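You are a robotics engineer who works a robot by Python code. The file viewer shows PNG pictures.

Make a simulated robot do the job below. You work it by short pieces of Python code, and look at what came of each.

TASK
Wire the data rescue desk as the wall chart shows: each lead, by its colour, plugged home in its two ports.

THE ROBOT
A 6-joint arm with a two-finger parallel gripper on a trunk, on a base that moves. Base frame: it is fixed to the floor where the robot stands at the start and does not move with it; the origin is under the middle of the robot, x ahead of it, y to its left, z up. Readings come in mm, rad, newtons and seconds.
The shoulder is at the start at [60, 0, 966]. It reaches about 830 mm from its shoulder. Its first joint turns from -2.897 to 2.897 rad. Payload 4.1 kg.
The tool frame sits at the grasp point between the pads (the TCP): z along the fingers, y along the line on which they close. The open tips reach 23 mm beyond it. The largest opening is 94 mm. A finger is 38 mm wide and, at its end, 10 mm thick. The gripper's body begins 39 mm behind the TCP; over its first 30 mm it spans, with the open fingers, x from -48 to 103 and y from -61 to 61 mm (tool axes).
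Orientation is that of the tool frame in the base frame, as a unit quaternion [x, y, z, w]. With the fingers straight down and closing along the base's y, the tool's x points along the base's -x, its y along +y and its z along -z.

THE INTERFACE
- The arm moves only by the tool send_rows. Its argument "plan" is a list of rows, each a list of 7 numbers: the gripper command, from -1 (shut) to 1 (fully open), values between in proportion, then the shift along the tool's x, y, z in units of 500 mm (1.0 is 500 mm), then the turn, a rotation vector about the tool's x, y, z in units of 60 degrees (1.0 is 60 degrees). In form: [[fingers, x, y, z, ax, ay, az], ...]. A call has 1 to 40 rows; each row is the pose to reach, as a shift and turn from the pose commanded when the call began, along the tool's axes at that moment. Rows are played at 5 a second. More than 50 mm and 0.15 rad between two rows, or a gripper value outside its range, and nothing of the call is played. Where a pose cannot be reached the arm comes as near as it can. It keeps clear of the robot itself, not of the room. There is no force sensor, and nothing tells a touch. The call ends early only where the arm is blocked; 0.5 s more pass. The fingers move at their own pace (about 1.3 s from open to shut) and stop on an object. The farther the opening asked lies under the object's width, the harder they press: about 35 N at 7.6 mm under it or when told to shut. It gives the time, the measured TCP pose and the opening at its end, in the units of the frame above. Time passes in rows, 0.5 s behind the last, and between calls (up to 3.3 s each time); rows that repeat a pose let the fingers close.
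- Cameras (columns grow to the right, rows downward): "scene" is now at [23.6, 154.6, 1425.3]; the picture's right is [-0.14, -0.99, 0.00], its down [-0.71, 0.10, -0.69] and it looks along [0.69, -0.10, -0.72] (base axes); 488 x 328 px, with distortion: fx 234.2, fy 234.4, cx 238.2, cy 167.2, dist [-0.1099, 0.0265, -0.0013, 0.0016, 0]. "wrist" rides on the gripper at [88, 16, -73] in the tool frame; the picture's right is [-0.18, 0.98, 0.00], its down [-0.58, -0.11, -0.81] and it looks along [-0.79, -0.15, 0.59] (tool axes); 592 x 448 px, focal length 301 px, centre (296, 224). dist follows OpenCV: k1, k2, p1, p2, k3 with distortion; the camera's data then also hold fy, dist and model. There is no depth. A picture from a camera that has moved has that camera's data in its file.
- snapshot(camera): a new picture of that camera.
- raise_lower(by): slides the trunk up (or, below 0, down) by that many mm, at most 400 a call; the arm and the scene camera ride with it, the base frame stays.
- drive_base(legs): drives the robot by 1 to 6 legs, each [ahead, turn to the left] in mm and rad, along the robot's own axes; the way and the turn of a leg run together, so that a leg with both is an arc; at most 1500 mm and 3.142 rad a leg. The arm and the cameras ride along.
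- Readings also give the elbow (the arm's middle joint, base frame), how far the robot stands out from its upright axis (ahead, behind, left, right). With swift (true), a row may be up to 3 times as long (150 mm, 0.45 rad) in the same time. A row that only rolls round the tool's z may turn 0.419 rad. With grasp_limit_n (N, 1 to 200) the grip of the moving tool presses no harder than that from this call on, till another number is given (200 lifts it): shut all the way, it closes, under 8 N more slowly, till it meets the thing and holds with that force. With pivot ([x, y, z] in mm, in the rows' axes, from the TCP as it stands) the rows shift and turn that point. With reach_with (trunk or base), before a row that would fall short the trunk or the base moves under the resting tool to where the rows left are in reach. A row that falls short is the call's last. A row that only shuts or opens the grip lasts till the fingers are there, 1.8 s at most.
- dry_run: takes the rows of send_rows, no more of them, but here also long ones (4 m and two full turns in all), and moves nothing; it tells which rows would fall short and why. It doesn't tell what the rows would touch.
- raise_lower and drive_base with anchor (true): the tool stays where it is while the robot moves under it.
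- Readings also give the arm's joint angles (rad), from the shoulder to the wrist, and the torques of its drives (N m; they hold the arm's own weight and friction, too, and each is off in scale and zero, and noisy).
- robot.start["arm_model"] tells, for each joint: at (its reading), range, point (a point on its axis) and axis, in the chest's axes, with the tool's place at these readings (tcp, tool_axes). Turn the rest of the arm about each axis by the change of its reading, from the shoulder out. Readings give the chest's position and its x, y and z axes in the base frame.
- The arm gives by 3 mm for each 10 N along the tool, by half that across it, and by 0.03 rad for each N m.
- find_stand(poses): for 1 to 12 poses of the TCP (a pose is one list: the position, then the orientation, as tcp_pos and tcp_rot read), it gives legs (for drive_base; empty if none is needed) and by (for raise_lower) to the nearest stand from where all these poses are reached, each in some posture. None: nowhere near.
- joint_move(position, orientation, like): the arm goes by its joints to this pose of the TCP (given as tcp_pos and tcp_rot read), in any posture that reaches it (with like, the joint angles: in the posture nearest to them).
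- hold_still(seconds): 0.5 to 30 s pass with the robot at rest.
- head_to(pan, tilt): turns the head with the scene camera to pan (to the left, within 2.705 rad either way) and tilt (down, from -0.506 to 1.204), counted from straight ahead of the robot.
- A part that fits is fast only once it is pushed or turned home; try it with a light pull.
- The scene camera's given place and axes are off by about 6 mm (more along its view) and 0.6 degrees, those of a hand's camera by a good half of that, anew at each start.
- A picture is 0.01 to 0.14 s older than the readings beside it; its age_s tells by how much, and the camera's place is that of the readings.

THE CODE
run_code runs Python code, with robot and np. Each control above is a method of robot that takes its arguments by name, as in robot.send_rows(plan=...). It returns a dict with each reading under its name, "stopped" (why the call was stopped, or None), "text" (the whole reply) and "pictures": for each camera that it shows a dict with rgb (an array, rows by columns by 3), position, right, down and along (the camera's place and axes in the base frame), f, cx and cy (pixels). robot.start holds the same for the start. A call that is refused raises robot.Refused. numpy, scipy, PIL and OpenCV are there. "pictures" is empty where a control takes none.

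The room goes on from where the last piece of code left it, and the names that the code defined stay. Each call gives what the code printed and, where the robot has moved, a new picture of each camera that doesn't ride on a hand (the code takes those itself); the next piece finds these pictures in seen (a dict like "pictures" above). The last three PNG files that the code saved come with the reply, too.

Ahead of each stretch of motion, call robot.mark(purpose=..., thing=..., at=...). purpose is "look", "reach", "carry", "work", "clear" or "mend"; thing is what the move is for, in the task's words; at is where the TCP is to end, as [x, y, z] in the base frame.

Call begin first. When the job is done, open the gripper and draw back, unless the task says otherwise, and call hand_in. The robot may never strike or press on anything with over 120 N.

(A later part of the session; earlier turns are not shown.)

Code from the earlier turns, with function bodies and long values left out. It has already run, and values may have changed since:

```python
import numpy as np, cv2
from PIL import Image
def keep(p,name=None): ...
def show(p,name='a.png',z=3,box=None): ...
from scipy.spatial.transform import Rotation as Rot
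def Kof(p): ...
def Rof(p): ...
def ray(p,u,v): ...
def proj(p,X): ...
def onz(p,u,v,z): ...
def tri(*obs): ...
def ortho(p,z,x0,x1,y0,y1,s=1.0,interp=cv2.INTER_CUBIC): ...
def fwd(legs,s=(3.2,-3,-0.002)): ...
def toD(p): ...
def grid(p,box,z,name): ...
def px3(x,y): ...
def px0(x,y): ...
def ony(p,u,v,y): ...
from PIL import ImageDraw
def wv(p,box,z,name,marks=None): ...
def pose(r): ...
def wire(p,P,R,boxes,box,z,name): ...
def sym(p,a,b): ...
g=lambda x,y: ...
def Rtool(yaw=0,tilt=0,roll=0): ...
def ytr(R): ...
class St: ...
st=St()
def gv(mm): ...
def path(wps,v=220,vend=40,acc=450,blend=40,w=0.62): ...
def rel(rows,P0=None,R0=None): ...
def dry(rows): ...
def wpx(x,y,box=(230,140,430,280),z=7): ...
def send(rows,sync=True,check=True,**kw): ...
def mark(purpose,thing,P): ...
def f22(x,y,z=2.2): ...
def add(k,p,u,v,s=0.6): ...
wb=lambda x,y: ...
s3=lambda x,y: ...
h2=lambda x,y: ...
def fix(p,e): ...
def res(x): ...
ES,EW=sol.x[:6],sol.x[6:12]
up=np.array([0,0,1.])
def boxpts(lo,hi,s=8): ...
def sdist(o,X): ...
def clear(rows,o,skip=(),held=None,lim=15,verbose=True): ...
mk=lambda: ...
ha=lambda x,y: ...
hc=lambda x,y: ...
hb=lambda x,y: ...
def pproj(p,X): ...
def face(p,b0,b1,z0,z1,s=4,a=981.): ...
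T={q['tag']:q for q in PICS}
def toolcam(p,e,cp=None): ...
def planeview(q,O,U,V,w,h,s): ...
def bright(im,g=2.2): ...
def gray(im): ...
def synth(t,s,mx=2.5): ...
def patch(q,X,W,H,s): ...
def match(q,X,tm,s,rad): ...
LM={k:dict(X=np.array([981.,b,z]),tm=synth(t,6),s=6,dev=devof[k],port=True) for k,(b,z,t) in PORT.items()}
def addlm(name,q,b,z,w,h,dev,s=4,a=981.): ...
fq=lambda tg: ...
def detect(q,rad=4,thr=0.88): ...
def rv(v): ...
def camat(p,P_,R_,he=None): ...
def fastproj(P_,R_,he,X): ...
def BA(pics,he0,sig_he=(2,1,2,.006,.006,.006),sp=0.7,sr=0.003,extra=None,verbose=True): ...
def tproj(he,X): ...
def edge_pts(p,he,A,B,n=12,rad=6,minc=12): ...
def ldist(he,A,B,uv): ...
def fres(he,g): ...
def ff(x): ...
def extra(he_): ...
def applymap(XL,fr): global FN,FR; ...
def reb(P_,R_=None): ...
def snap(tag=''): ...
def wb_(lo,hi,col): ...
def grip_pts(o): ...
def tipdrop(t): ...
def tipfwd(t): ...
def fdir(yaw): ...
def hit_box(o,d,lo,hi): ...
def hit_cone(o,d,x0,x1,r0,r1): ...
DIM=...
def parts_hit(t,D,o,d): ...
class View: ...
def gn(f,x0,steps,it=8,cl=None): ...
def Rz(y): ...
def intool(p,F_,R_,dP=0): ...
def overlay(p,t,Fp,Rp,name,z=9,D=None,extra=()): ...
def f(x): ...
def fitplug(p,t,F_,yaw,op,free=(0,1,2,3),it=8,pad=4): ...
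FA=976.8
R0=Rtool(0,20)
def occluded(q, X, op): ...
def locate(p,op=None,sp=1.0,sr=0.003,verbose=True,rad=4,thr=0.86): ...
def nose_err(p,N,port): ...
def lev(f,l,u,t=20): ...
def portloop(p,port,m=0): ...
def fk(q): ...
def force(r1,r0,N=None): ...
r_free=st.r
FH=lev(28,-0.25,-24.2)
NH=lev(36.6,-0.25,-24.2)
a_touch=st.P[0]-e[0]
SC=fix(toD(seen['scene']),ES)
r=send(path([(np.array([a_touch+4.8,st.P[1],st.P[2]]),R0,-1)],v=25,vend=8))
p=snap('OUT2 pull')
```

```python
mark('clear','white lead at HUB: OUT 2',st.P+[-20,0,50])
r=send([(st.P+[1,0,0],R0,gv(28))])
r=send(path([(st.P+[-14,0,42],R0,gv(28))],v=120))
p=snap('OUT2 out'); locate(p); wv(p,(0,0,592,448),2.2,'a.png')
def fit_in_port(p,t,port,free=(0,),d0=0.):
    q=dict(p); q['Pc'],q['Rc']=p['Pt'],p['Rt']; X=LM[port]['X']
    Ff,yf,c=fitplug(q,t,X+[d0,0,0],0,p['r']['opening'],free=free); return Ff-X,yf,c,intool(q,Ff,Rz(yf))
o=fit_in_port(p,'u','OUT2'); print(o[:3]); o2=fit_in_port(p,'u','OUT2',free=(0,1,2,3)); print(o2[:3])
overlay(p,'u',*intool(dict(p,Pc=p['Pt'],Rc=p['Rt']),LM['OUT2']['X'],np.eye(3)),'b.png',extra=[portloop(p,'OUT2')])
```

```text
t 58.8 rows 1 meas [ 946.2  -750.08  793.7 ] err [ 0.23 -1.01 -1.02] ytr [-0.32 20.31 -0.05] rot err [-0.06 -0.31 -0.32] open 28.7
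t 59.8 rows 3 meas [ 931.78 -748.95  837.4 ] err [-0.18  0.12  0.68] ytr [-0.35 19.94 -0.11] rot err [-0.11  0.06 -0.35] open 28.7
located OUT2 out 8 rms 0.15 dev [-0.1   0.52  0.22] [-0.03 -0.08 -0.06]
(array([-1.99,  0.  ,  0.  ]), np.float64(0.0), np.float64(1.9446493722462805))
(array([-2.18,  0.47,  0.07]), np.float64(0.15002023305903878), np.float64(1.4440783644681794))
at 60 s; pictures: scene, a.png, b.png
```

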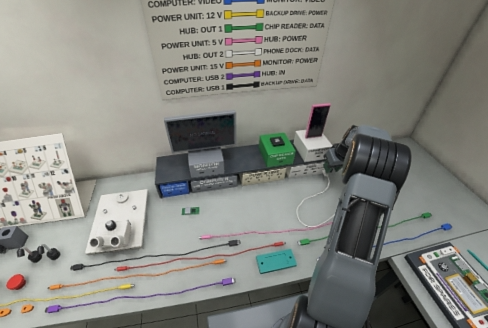

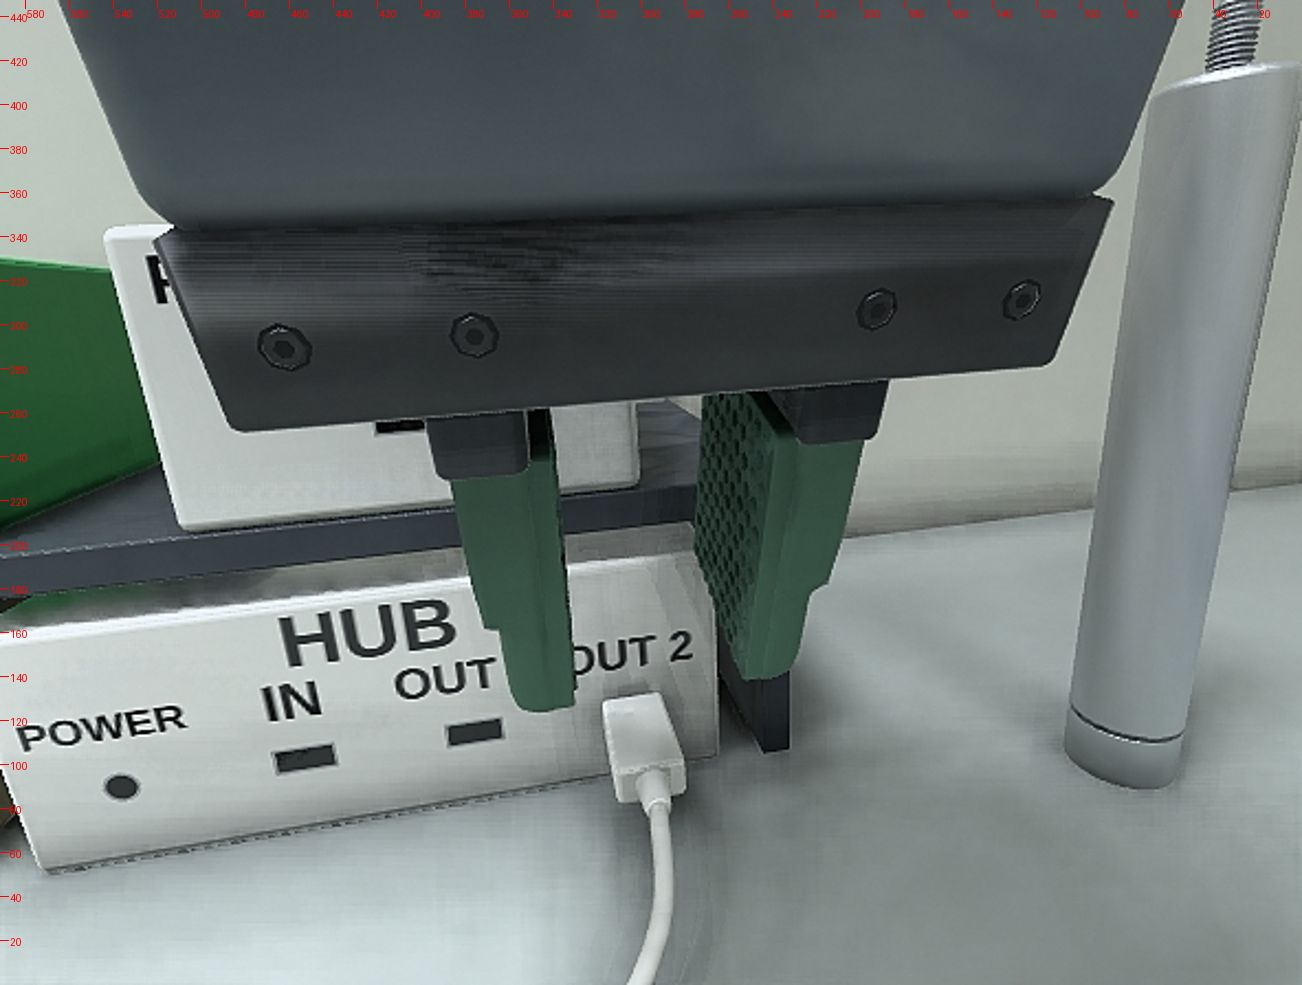

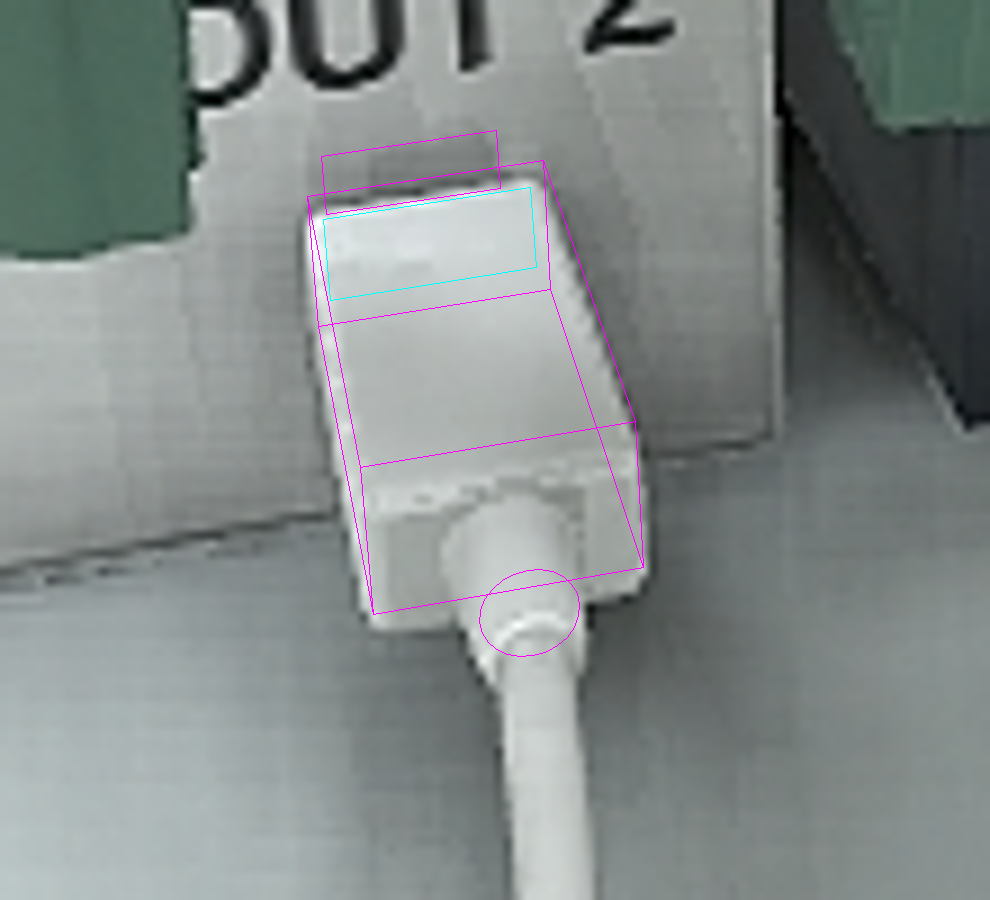

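```python
Prg=np.array([FA-2-36,-749.4,790.0])
mark('mend','white plug in HUB: OUT 2, not quite home',Prg+[2,0,0])
r=send(path([(Prg+[0,0,22],R0,gv(28)),(Prg,R0,gv(28))],v=90,vend=15,blend=10)); r_free=r
p=snap('OUT2 rg'); locate(p); o=fit_in_port(p,'u','OUT2',free=(0,1,2),d0=-2); print(o[:3]); overlay(p,'u',*o[3],'a.png')
r=send([(st.P,R0,-1)]); print(force(r,r_free))
p=snap('OUT2 rg2'); locate(p); print(p['Pt'],ytr(p['Rt']))
r=send(path([(st.P+[8.5,0,0],R0,-1)],v=12,vend=8)); print(r['joint torques'],force(r,r_free))
p=snap('OUT2 rg3'); locate(p,sp=5,sr=0.01,rad=9); print(p['Pt'],ytr(p['Rt']))
wv(T['OUT2 rg2'],(240,120,400,250),6,'b.png'); wv(p,(240,120,400,250),6,'c.png')
```

```text
t 61.0 rows 4 meas [ 939.59 -749.3   790.  ] err [0.79 0.1  0.  ] ytr [-0.35 19.94 -0.11] rot err [-0.11  0.06 -0.35] open 28.7
located OUT2 rg 4 rms 0.18 dev [0.01 0.37 0.35] [-0.03 -0.02 -0.01]
(array([-4.19,  0.69,  0.33]), np.float64(0.0), np.float64(1.638315105707601))
t 61.7 rows 1 meas [ 939.63 -749.2   789.9 ] err [ 0.83  0.2  -0.1 ] ytr [-0.35 19.94 -0.11] rot err [-0.11  0.06 -0.35] open 15.0
[-0.6   0.17  0.53]
located OUT2 rg2 5 rms 0.17 dev [-0.19  0.35  0.28] [-0.03 -0.03 -0.03]
[ 938.61 -749.05  790.28] [-0.03 20.03 -0.03]
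t 62.9 rows 4 meas [ 939.59 -749.93  790.6 ] err [-7.71 -0.53  0.6 ] ytr [-0.33 19.27  0.12] rot err [ 0.12  0.73 -0.33] open 15.0
[-6.08, -23.96, -0.36, -11.88, 1.86, -2.77, 0.05] [19.06  0.25 -1.12]
located OUT2 rg3 5 rms 0.12 dev [-7.97  0.26  0.71] [ 0.13  0.08 -0.37]
[ 939.33 -749.14  790.71] [-0.37 19.92  0.13]
at 63 s; pictures: scene, a.png, b.png, c.png
```

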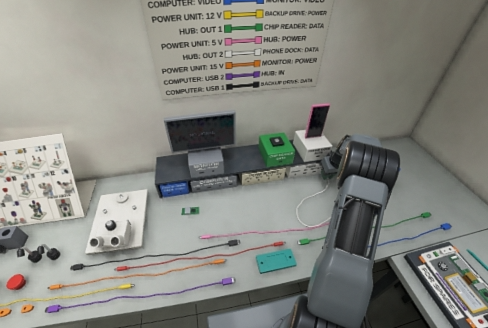

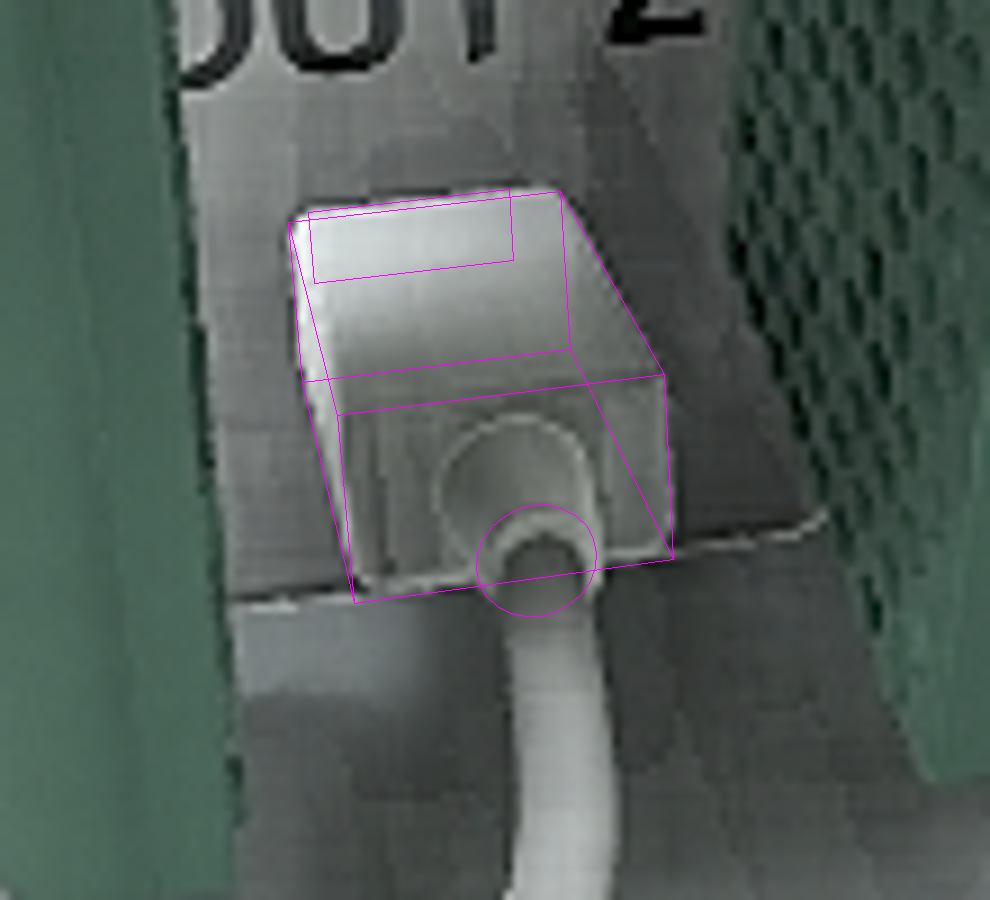

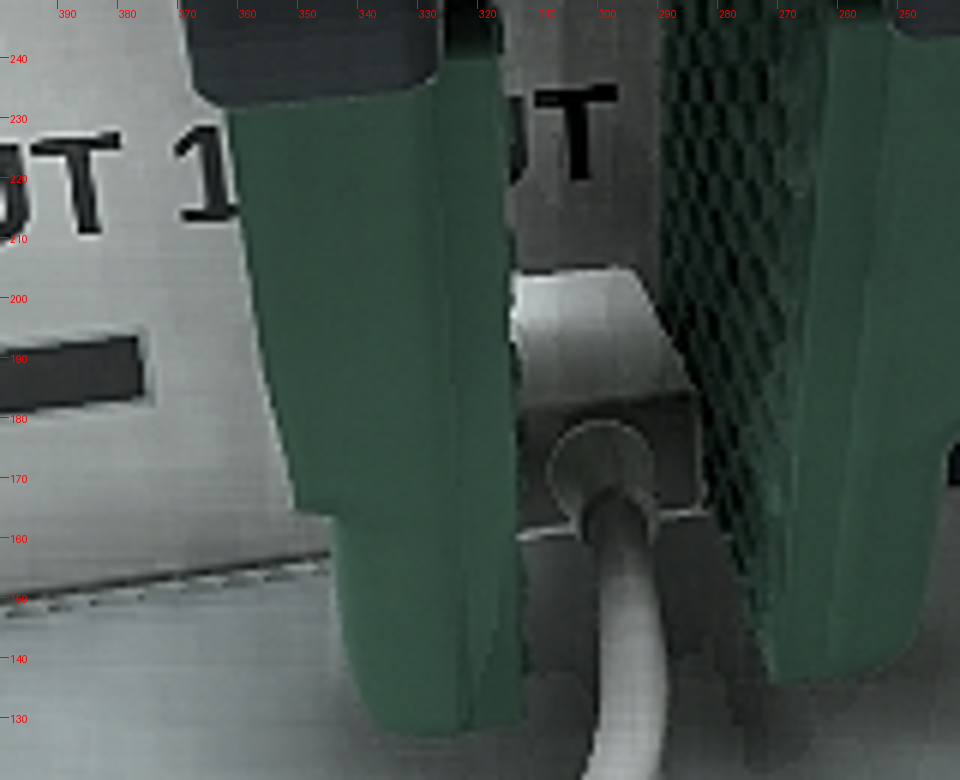

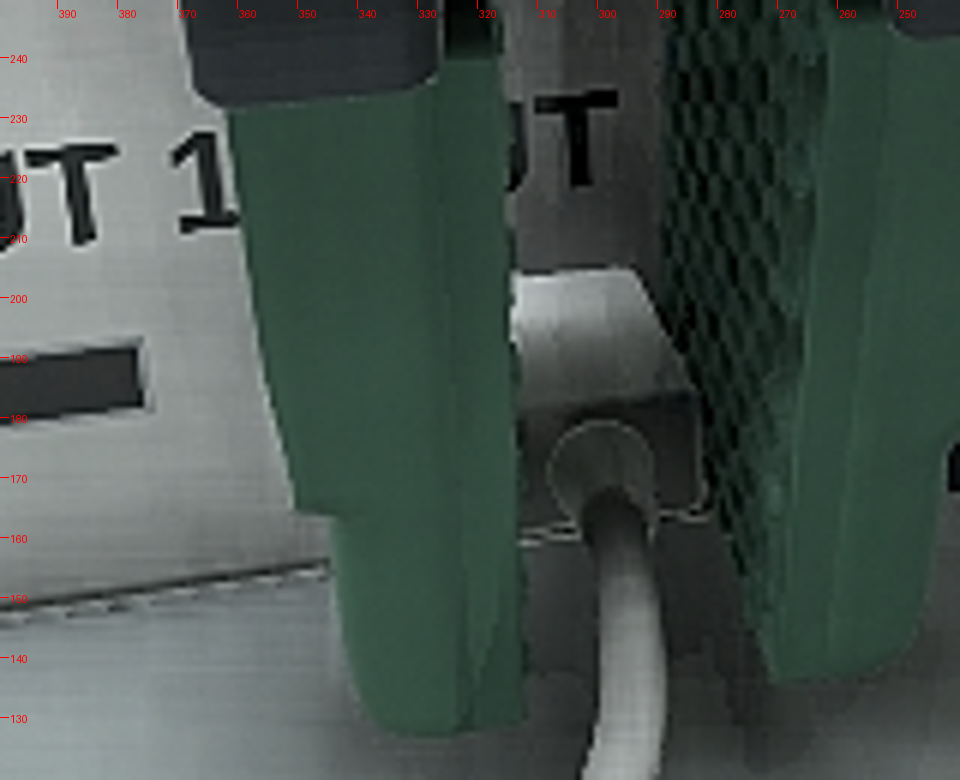

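```python
r=send(path([(st.P+[5,0,0],R0,-1)],v=12,vend=8)); print(r['joint torques'],force(r,r_free))
p=snap('OUT2 rg4'); locate(p,sp=8,sr=0.01,rad=12); print(p['Pt'],ytr(p['Rt']))
wv(p,(240,120,400,250),6,'c.png')
for tg in('OUT2 rg2','OUT2 rg3','OUT2 rg4'):
    q=T[tg]; print(tg,{k:q['det'][k][0] for k in ('IN','OUT1','tIN') if k in q['det']})
```

```text
t 63.7 rows 3 meas [ 939.87 -750.03  790.9 ] err [-12.43  -0.63   0.9 ] ytr [-0.33 18.69  0.21] rot err [ 0.21  1.31 -0.33] open 15.0
[-9.58, -23.04, -0.53, -14.77, 3.02, -4.41, 0.01] [32.55 -0.62 -5.13]
located OUT2 rg4 5 rms 0.11 dev [-12.78   0.34   0.73] [ 0.15  0.15 -0.49]
[ 939.52 -749.06  790.73] [-0.49 19.85  0.15]
OUT2 rg2 {'IN': array([477.37, 176.36]), 'OUT1': array([389.21, 186.76]), 'tIN': array([485.04, 207.73])}
OUT2 rg3 {'IN': array([478.49, 174.29]), 'OUT1': array([389.71, 185.18]), 'tIN': array([486.7 , 205.64])}
OUT2 rg4 {'IN': array([478.69, 174.01]), 'OUT1': array([389.75, 184.99]), 'tIN': array([487.03, 205.42])}
at 64 s; pictures: scene, c.png
```

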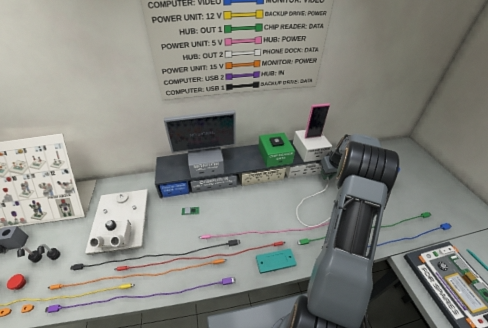

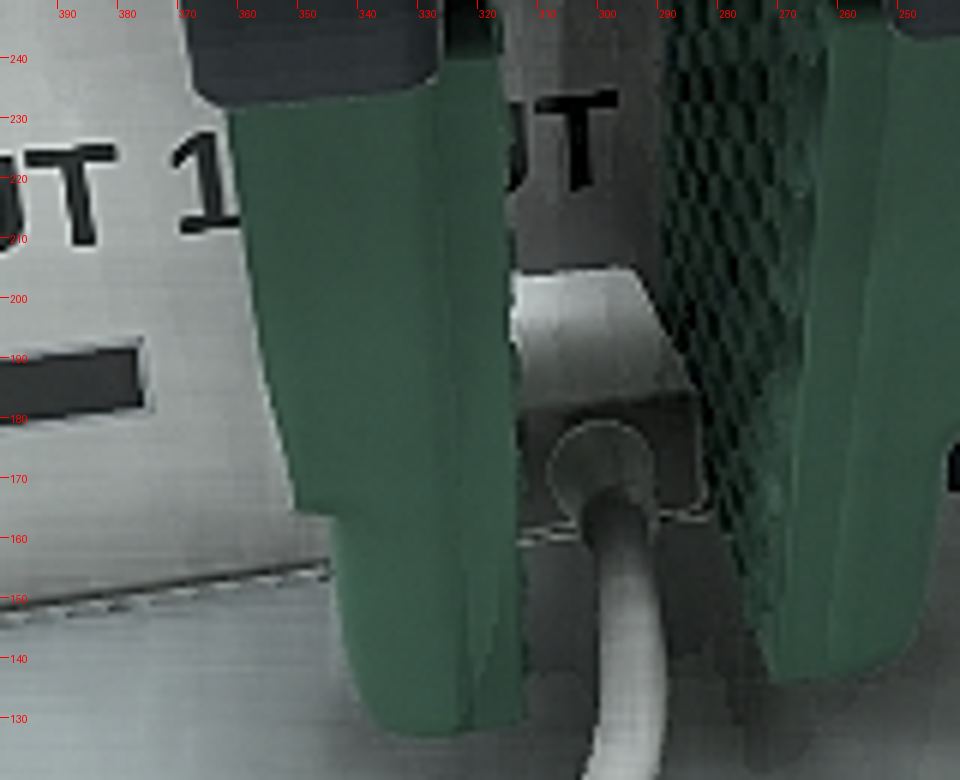

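```python
mark('work','white plug in HUB: OUT 2, light pull',[937.3,st.P[1],st.P[2]])
r=send(path([(np.array([937.3,st.P[1],st.P[2]]),R0,-1)],v=30,vend=8)); print(r['joint torques'],force(r,r_free))
p=snap('OUT2 rg5'); locate(p,sp=3,sr=0.01,rad=6); print(p['Pt'],ytr(p['Rt']))
wv(p,(240,120,400,250),6,'c.png')
for tg in('OUT2 rg2','OUT2 rg4','OUT2 rg5'):
    q=T[tg]; print(tg,{k:q['det'][k][0] for k in ('IN','OUT1','tIN') if k in q['det']})
```

```text
t 64.7 rows 3 meas [ 939.   -747.93  790.4 ] err [1.7  1.47 0.4 ] ytr [-0.24 20.05 -0.15] rot err [-0.15 -0.05 -0.24] open 15.0
[1.88, -21.04, -0.42, -5.54, -0.24, 0.48, 0.03] [-6.2   0.87  1.39]
located OUT2 rg5 5 rms 0.13 dev [1.76 0.52 0.45] [-0.32 -0.26 -0.44]
[ 939.06 -748.88  790.45] [-0.44 20.26 -0.32]
OUT2 rg2 {'IN': array([477.37, 176.36]), 'OUT1': array([389.21, 186.76]), 'tIN': array([485.04, 207.73])}
OUT2 rg4 {'IN': array([478.69, 174.01]), 'OUT1': array([389.75, 184.99]), 'tIN': array([487.03, 205.42])}
OUT2 rg5 {'IN': array([478.71, 175.55]), 'OUT1': array([389.68, 185.9 ]), 'tIN': array([486.43, 207.29])}
at 65 s; pictures: scene, c.png
```

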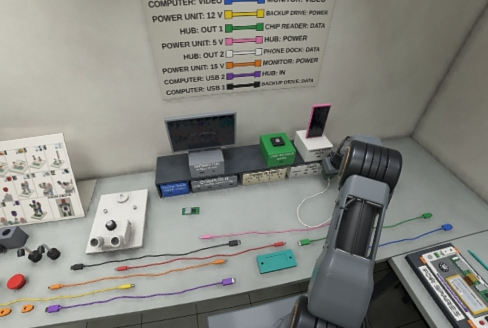

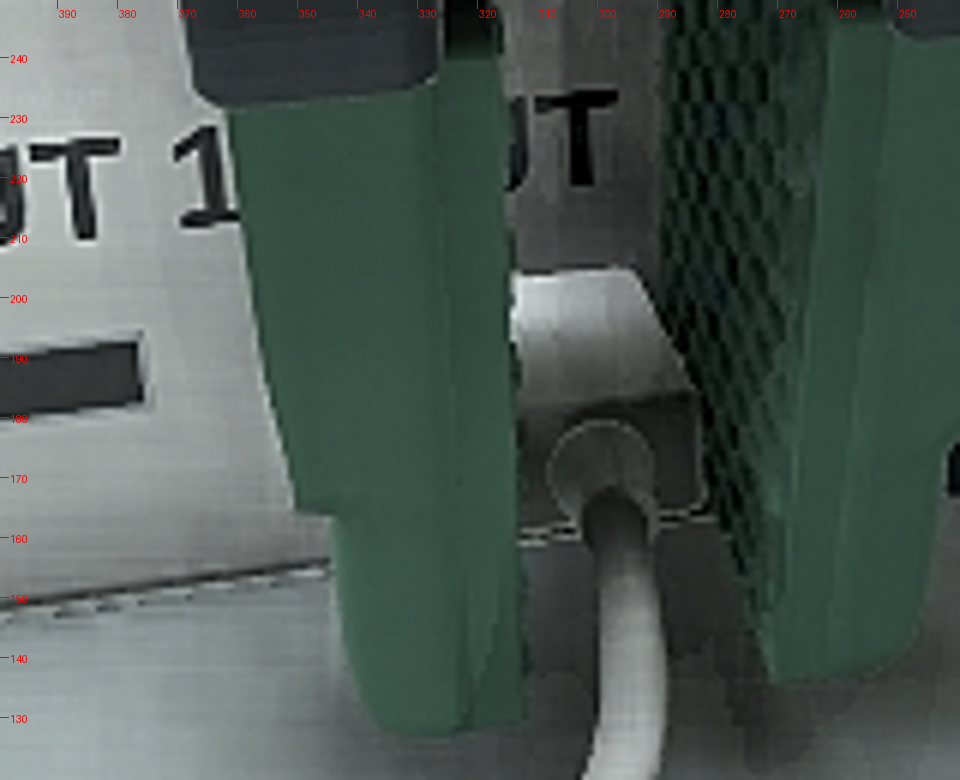

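```python
mark('clear','white lead at HUB: OUT 2',[928,-749,838])
r=send([(np.array([939.2,st.P[1],st.P[2]]),R0,gv(28))])
r=send(path([(np.array([928,-749.1,838.]),R0,gv(28))],v=120))
p=snap('OUT2 out2'); locate(p)
o=fit_in_port(p,'u','OUT2',free=(0,1),d0=-1); print(o[:3])
overlay(p,'u',*intool(dict(p,Pc=p['Pt'],Rc=p['Rt']),LM['OUT2']['X'],np.eye(3)),'b.png',extra=[portloop(p,'OUT2')])
def top(name='a.png',x0=600,x1=1020,y0=-950,y1=150,s=1.35,z=753):
    global SC
    SC=fix(toD(robot.snapshot(camera='scene')['pictures']['scene']),ES)
    im=Image.fromarray(ortho(SC,z,x0,x1,y0,y1,s)); d=ImageDraw.Draw(im)
    for a in range((x0//50+1)*50,x1,50): y=(x1-a)*s; d.line([0,y,8,y],fill=(255,0,0)); d.text((10,y-5),str(a),fill=(255,0,0))
    for b in range((y0//50+1)*50,y1,50): x=(y1-b)*s; d.line([x,0,x,8],fill=(255,0,0)); d.text((x+2,8),str(b),fill=(255,255,0))
    for a in range((x0//50+1)*50,x1,50):
        for b in range((y0//50+1)*50,y1,50): d.point([((y1-b)*s+i,(x1-a)*s+j) for i in(0,1) for j in(0,1)],fill=(255,0,0))
    im.save(name)
top()
```

```text
t 65.7 rows 1 meas [ 938.93 -749.7   790.6 ] err [-0.27 -0.3   0.6 ] ytr [-0.47 19.7  -0.05] rot err [-0.05  0.3  -0.47] open 28.1
t 66.7 rows 3 meas [ 928.09 -748.32  838.8 ] err [0.09 0.78 0.8 ] ytr [-0.45 19.83 -0.07] rot err [-0.07  0.17 -0.45] open 28.1
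located OUT2 out2 8 rms 0.13 dev [0.07 0.81 0.89] [ 0.01 -0.04 -0.09]
(array([-0.98,  0.49,  0.  ]), np.float64(0.0), np.float64(1.489983752423658))
at 67 s; pictures: scene, b.png, a.png
```

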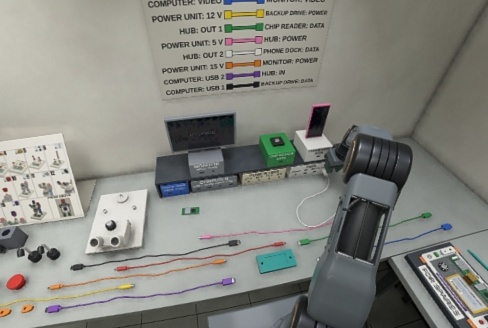

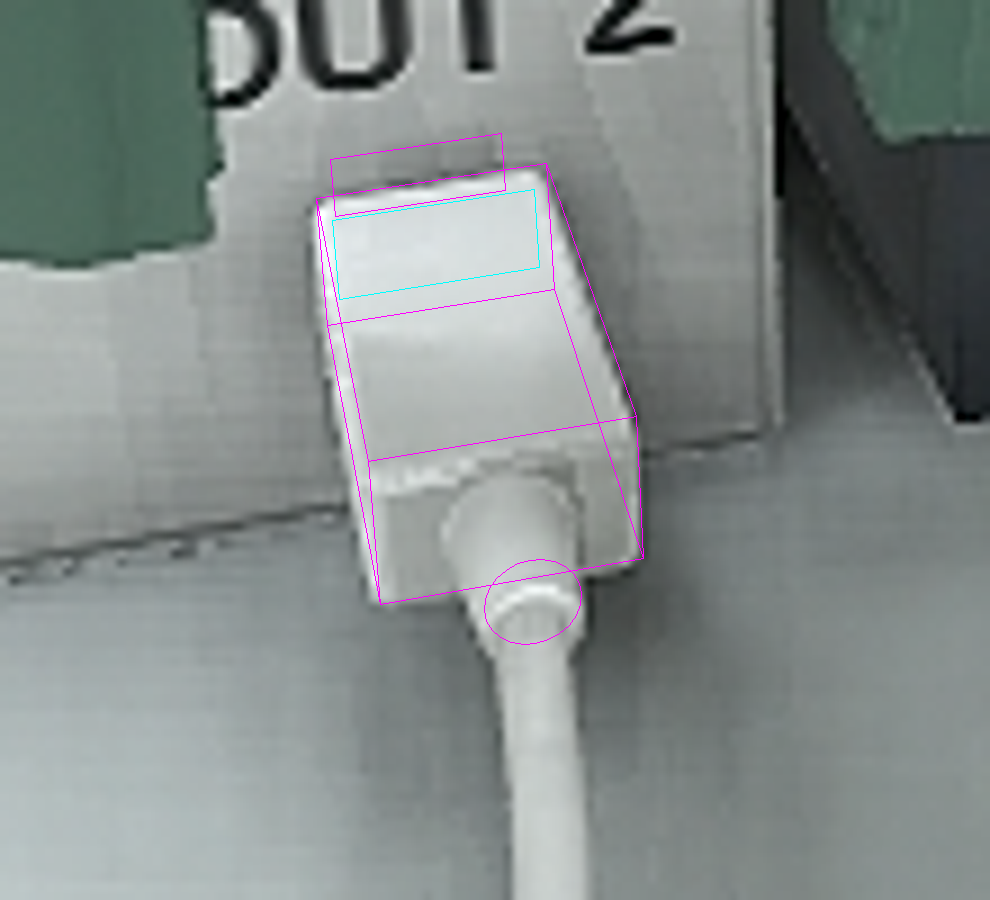

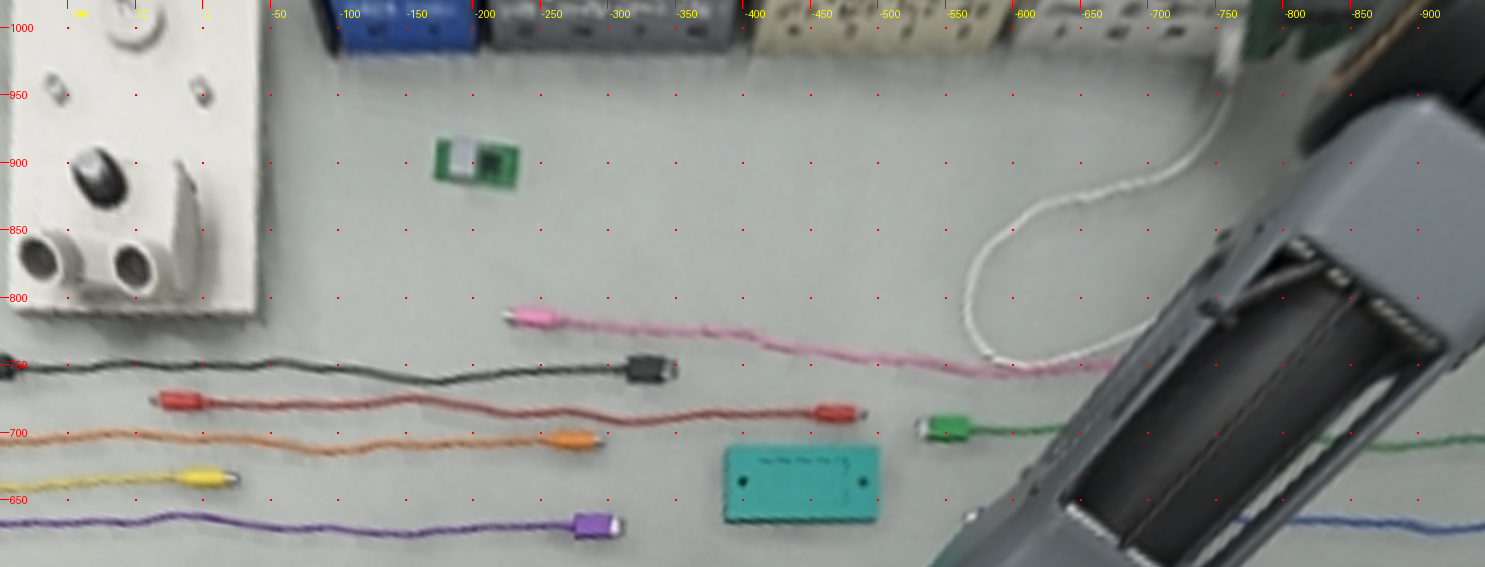

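```python
_gp=grip_pts
def grip_pts(o):
    d=_gp(o); d['bump']=boxpts((-48,-16,-85),(-28,16,-39)); return d
ZT=749.6
def grasp_pose(F_,yaw,t,g,dz=0.): return np.array([F_[0],F_[1],ZT])-fdir(yaw)*(tipfwd(t)+g)+up*(tipdrop(t)+dz),Rtool(yaw,t)
Pg,Rg=grasp_pose((781,-232),88,25,2,38)
rows=path([(np.array([900,-700,875.]),Rtool(5,22),gv(28)),(np.array([800,-330,865.]),Rtool(75,25),gv(26)),(Pg,Rg,gv(26))],blend=60)
clear(rows,28,lim=20)
mark('reach','pink lead, first plug',Pg-up*38)
r=send(rows)
p=snap('pinkL pre'); wv(p,(200,20,420,220),5.5,'b.png'); top()
```

```text
near: {('bump', 'dock'): (19.1, 1)}
t 70.3 rows 16 meas [ 782.57 -259.38  817.5 ] err [2.57 1.   1.28] ytr [87.92 25.02  0.02] rot err [ 0.02  0.01 -0.08] open 26.2
at 70 s; pictures: scene, b.png, a.png
```

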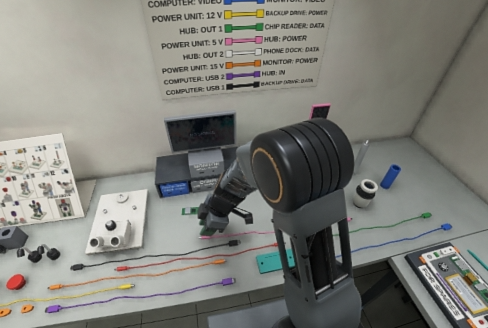

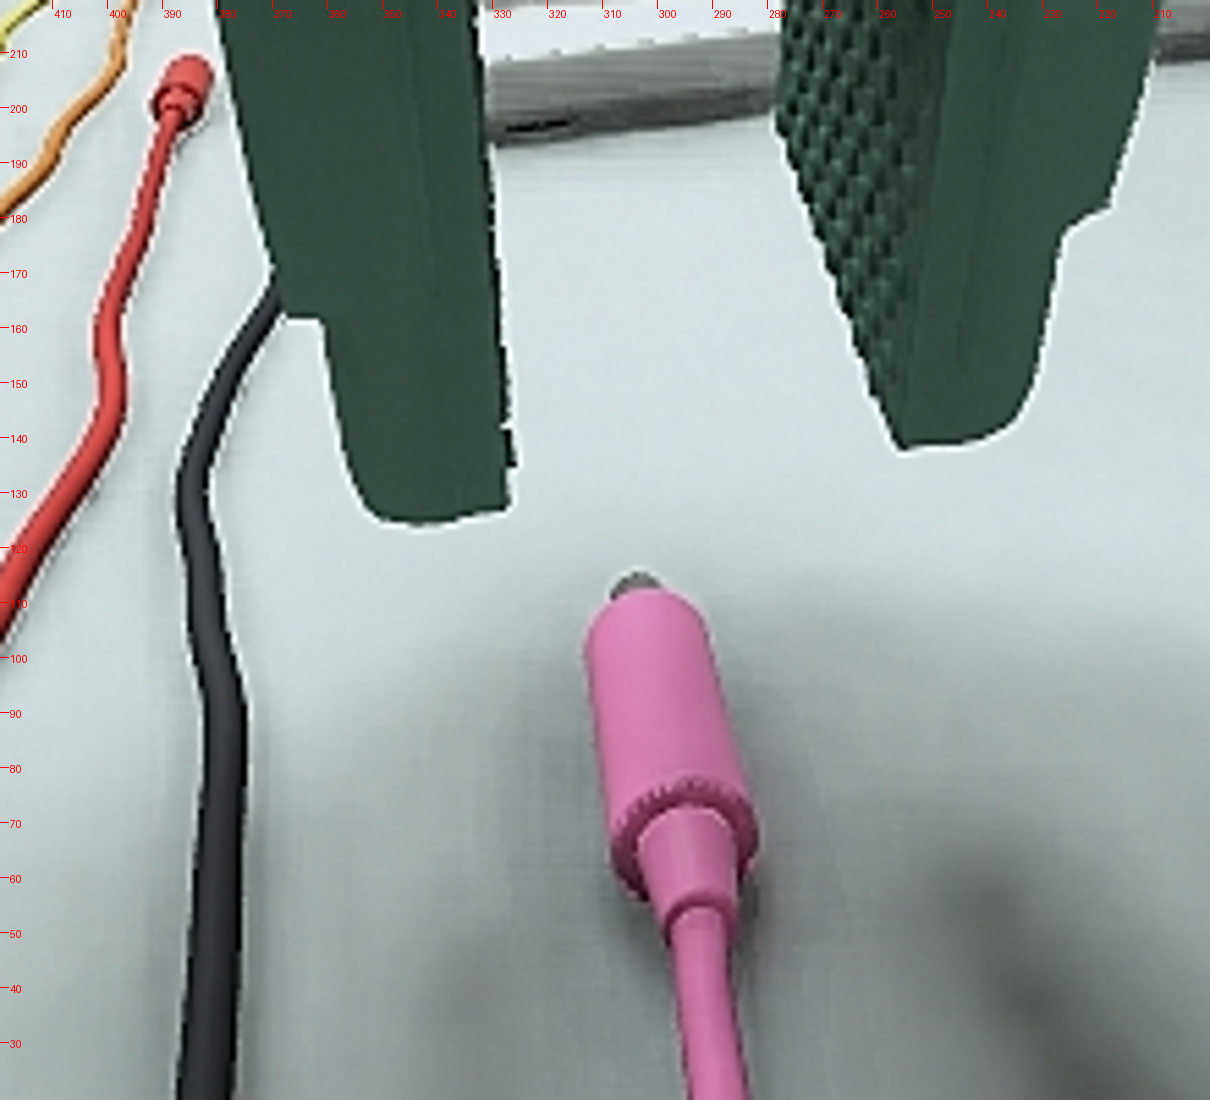

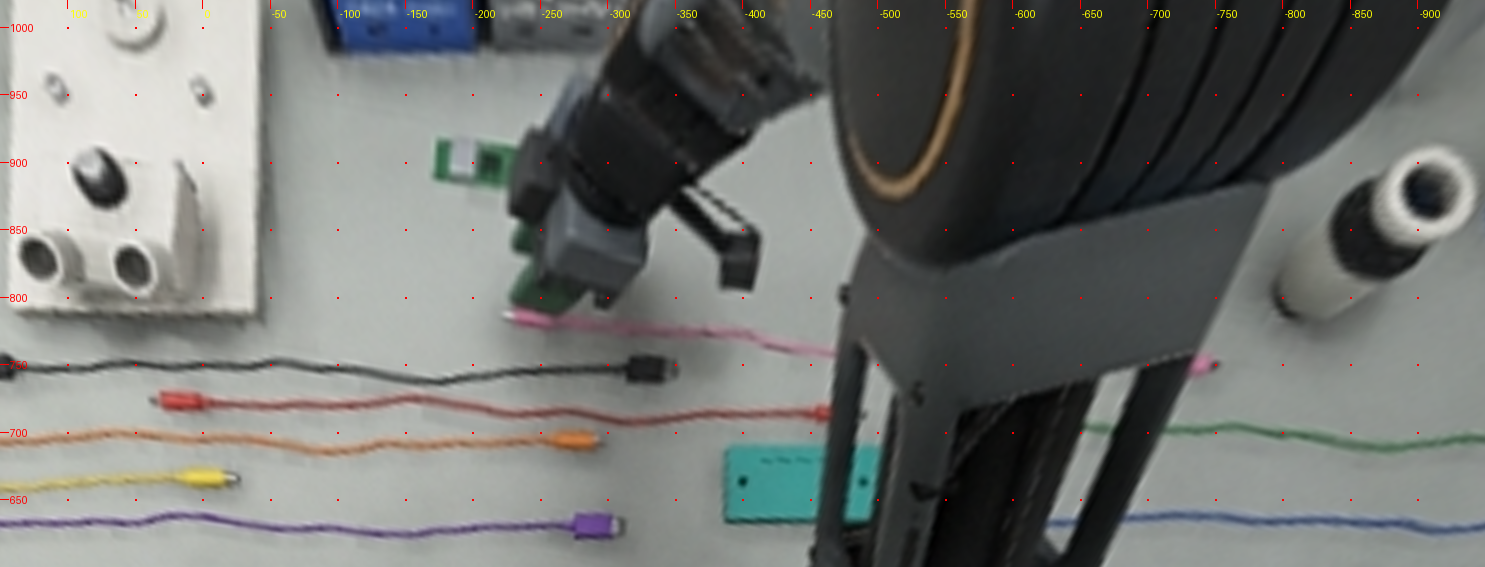

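```python
def fitdims(p,t,F_,yaw,op,names,it=12):
    V=View(p,t,*intool(p,np.array(F_,float),Rz(yaw)),op,pad=5)
    def mk(x):
        D=dict(DIM[t],**dict(zip(names,x[3:])))
        if t=='b': D['H']=D['W']; D['nh']=D['nw']
        return D
    def f(x):
        D=mk(x); return V.res(*intool(p,np.array([x[0],x[1],ZT+D['H']/2]),Rz(x[2])),D)/8
    x,c=gn(f,np.r_[F_[:2],yaw,[DIM[t][n] for n in names]],[.2,.2,.6]+[.25]*len(names),it=it); D=mk(x)
    return np.array([x[0],x[1],ZT+D['H']/2]),x[2],D,c/V.m.sum()
DIM['b'].update(r0=4,r1=2.7,rl=7.6)
Ff,yf,c=fitplug(p,'b',[781,-232,ZT+5.5],88,26.2,free=(0,1,3)); print(Ff,yf,c)
Ff,yf,D,c=fitdims(p,'b',Ff,yf,26.2,['L','W','nl','rl','r0','r1']); print(Ff,yf,{k:round(float(v),2) for k,v in D.items()},c)
overlay(p,'b',*intool(p,Ff,Rz(yf)),'a.png',D=D)
```

```text
[ 778.66 -232.99  755.1 ] 91.75907862144354 2.8032791865895366
[ 778.86 -234.63  755.34] 92.32693356464462 {'L': 24.85, 'W': 11.48, 'H': 11.48, 'nl': 7.27, 'nw': 5.5, 'nh': 5.5, 'rl': 7.9, 'r0': 3.26, 'r1': 1.62} 2.4071482763436953
at 70 s; pictures: a.png
```

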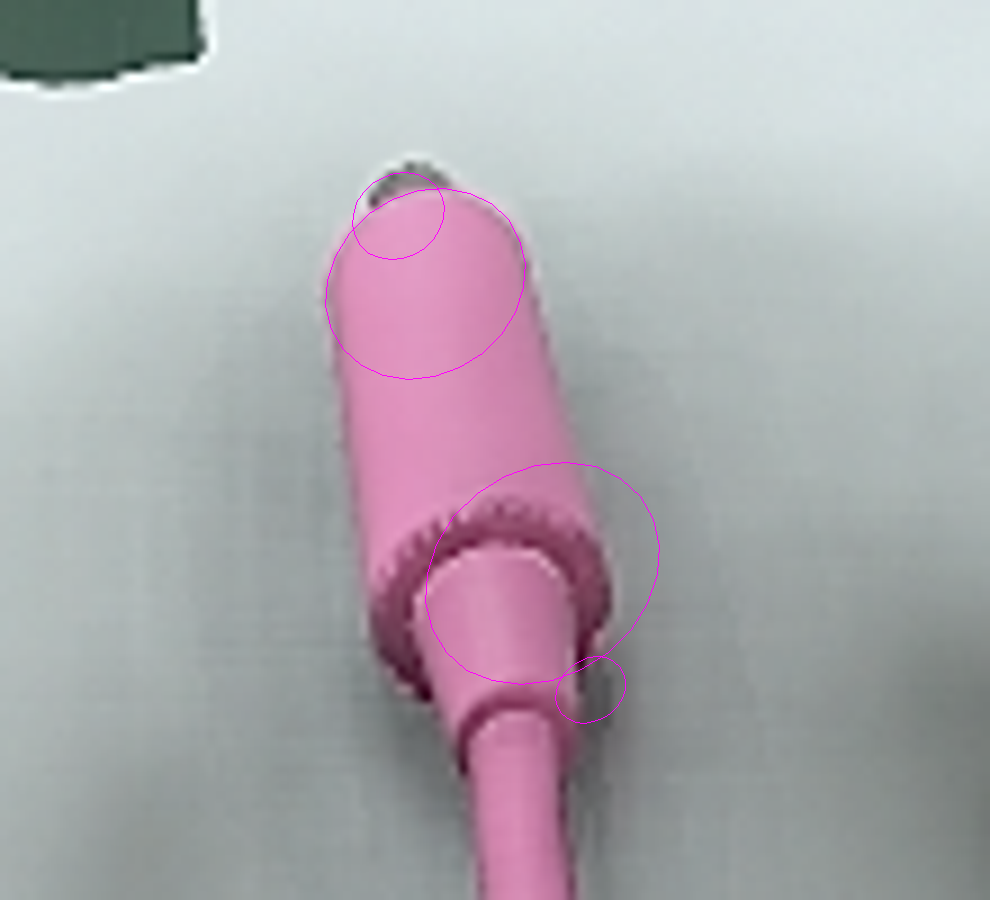

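```python
MYC=np.array([[.33,.34,.33],[.7,-.7,0],[.4,.4,-.8]]).T
def res2(s,Fp,Rp,D=None,ret=False):
    D=D or DIM[s.t]; H=parts_hit(s.t,D,Rp.T@(s.o-Fp),s.d@Rp); ts=np.stack([h[0] for h in H]+[s.tf]); lab=np.where(np.isfinite(ts.min(0)),ts.argmin(0),-1)
    B=[]
    for i,(t_,n) in enumerate(H):
        m=(lab==i)
        if i==0 and s.t!='b': fs=[m&(n[:,2]>.5),m&(n[:,0]<-.5),m&(abs(n[:,1])>.5)]
        elif i==0: side=m&(abs(n[:,0])<.5); fs=[side,side*n[:,1],side*n[:,2],m&~side]
        elif i==1: fs=[m]
        elif i==2: side=m&(abs(n[:,0])<.5); fs=[side,side*n[:,2],m&~side]
        else: fs=[m,m*n[:,2]]
        for j,f_ in enumerate(fs):
            b=s.dn(f_); B.append(b)
            if i==0 and (j==0 or (j==1 and s.t!='b') or j==3): B+=[b*s.poly[1],b*s.poly[2]]
    fg=s.dn(lab==4); B+=[fg,fg*(s.poly[1]>0)]; bg=s.dn(lab<0); B.append(bg); nc=len(B); B+=[bg*q_ for q_ in s.poly[1:]]
    k=s.dn((lab>=0)&(lab<4)); B+=[bg*np.roll(cv2.GaussianBlur(k,(0,0),sg),-sh,0) for sg,sh in((4,3),(8,6))]
    A=np.stack([b[s.m] for b in B],1).astype(float); y=s.img[s.m].astype(float)@MYC; G=A.T@A+1e-2*np.eye(A.shape[1])
    r0=A@np.linalg.solve(G,A.T@y[:,0])-y[:,0]; r1=A[:,:nc]@np.linalg.solve(G[:nc,:nc],A[:,:nc].T@y[:,1:])-y[:,1:]
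    return np.r_[r0*1.3,r1.ravel()*1.5]
View.res=res2
Ff,yf,c=fitplug(p,'b',[781,-232,ZT+5.5],88,26.2,free=(0,1,3)); print(Ff,yf,c)
Ff,yf,D,c=fitdims(p,'b',Ff,yf,26.2,['L','W','nl','rl','r0','r1']); print(Ff,yf,{k:round(float(v),2) for k,v in D.items()},c)
overlay(p,'b',*intool(p,Ff,Rz(yf)),'a.png',D=D)
```

```text
[ 779.07 -234.63  755.1 ] 85.24893211316319 0.6588781036173682
[ 779.11 -234.1   755.18] 85.25174489832115 {'L': 27.42, 'W': 11.15, 'H': 11.15, 'nl': 7.29, 'nw': 5.5, 'nh': 5.5, 'rl': 8.01, 'r0': 3.75, 'r1': 2.75} 0.5779022431077979
at 70 s; pictures: a.png
```

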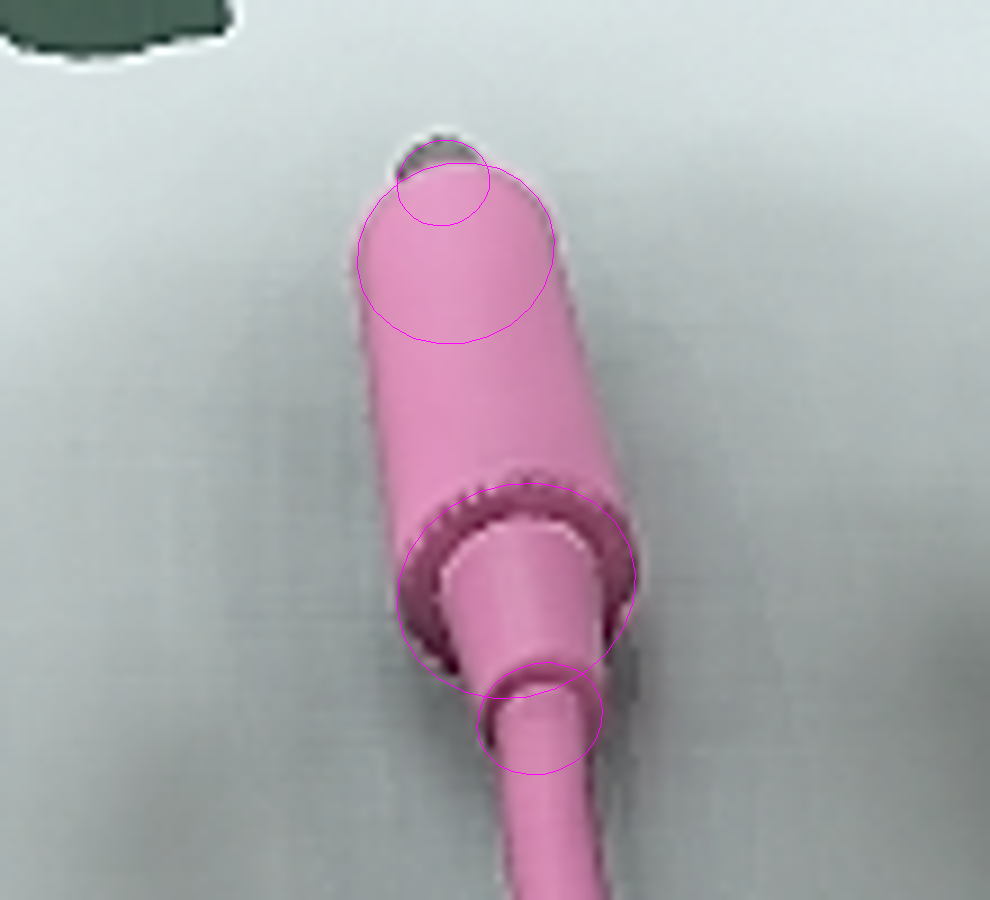

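```python
DIM['b'].update(L=27.5,W=11.1,H=11.1,nl=7.6,rl=8,r0=3.75,r1=2.75); DIM['u'].update(rl=8,r0=3.75,r1=2.75); DIM['h'].update(rl=8,r0=3.75,r1=2.75)
def descend(Ff,yf,t,g,op,tag,typ):
    Pg,Rg=grasp_pose(Ff,yf,t,g,-0.9); r0=st.r
    r=send(path([(Pg+up*14,Rg,gv(op)),(Pg,Rg,gv(op))],v=90,vend=12,blend=10)); print('F',force(r,r0))
    p=snap(tag); F2,y2,c=fitplug(p,typ,np.r_[Ff[:2],ZT+DIM[typ]['H']/2-1],yf,r['opening'])
    Ft,Rt_=intool(p,F2,Rz(y2)); L_=Rtool(0,t)@Ft
    print('in hand f,l,u',L_,'g %.2f'%(L_[0]-tipfwd(t)),'u0 %.2f'%(DIM[typ]['H']/2-tipdrop(t)),'dyaw %.2f'%(y2-yf),'cost %.2f'%c)
    overlay(p,typ,Ft,Rt_,'a.png'); return L_,y2-yf
L_,dy=descend(Ff,yf,25,1.4,24,'pinkL at','b')
```

```text
t 71.6 rows 3 meas [ 778.98 -261.54  779.1 ] err [2.18 0.27 1.78] ytr [84.98 24.93  0.01] rot err [-0.07  0.01 -0.27] open 24.4
F [-1.28 -0.52  0.34]
in hand f,l,u [ 27.93  -0.7  -23.15] g 1.53 u0 -23.07 dyaw 0.37 cost 0.67
at 72 s; pictures: scene, a.png
```

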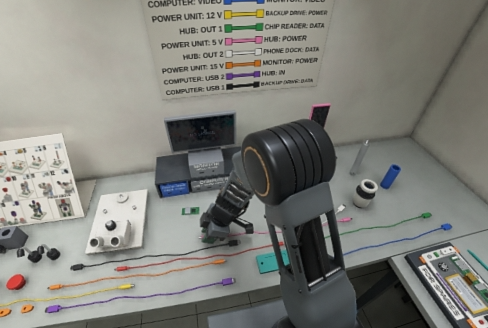

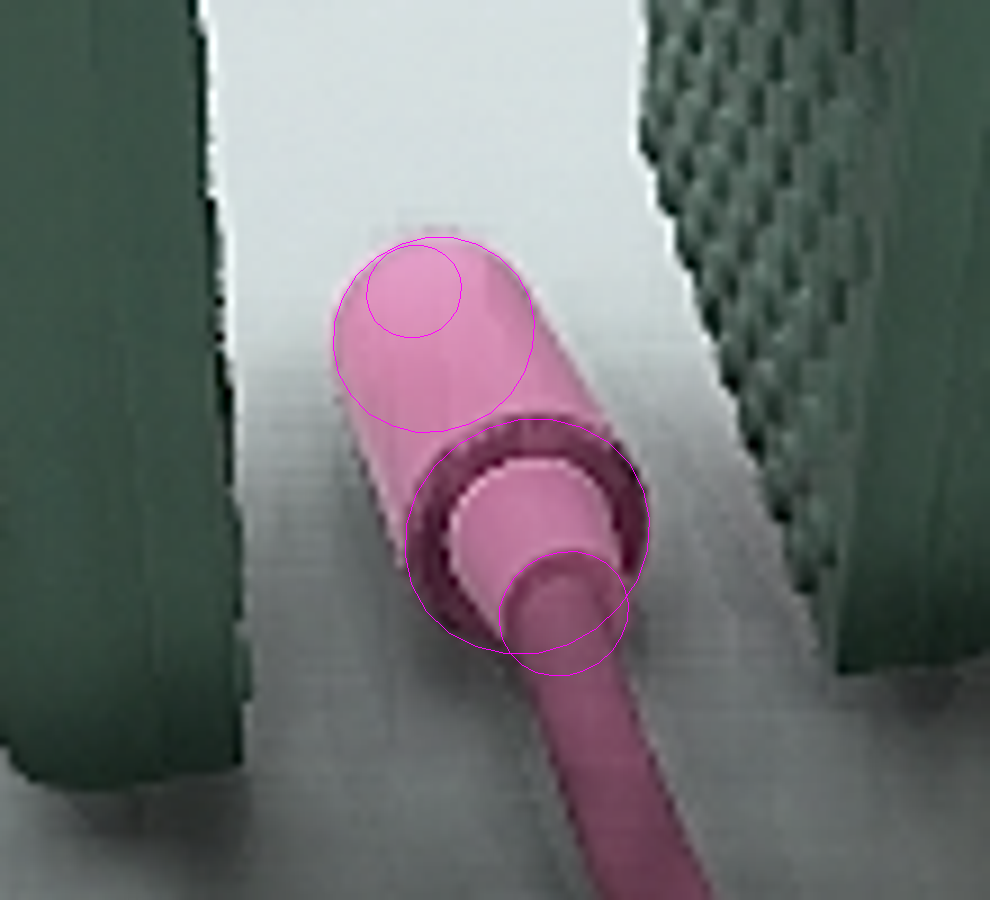

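```python
def inhand(p,typ,t,L0,free=(0,1,2,3,4),prior=None,pad=4):
    """x = front face f,l,u (level frame at the TCP), yaw, pitch (deg)"""
    Rl=Rtool(0,t); x0=np.r_[L0,0,0][:5].astype(float); free=list(free); op=p['r']['opening']
    tf=lambda x:(Rl.T@x[:3],Rl.T@Rot.from_euler('ZY',[x[3],-x[4]],degrees=True).as_matrix())
    V=View(p,typ,*tf(x0),op,pad=pad); xs=x0.copy()
    def f(y):
        x=x0.copy(); x[free]=y; r_=V.res(*tf(x))/8
        return r_ if prior is None else np.r_[r_,np.repeat((x-xs)/np.array(prior)/3,60)]
    y,c=gn(f,x0[free],np.array([.25,.15,.15,.5,.5])[free],it=10); x0[free]=y
    return x0,c/V.m.sum(),tf(x0)
r=send([(st.P,st.R,-1.0)])
p=snap('pinkL grip'); x,c,tf=inhand(p,'b',25,[L_[0],-0.2,L_[2]],free=(1,2,3,4)); print(x,c); overlay(p,'b',*tf,'a.png')
```

```text
t 72.6 rows 1 meas [ 778.89 -261.5   779.2 ] err [2.08 0.3  1.88] ytr [85.11 24.96  0.14] rot err [-0.03  0.15 -0.14] open 9.8
[ 27.93  -0.05 -23.31  -0.33   0.03] 1.8148927817575238
at 73 s; pictures: scene, a.png
```

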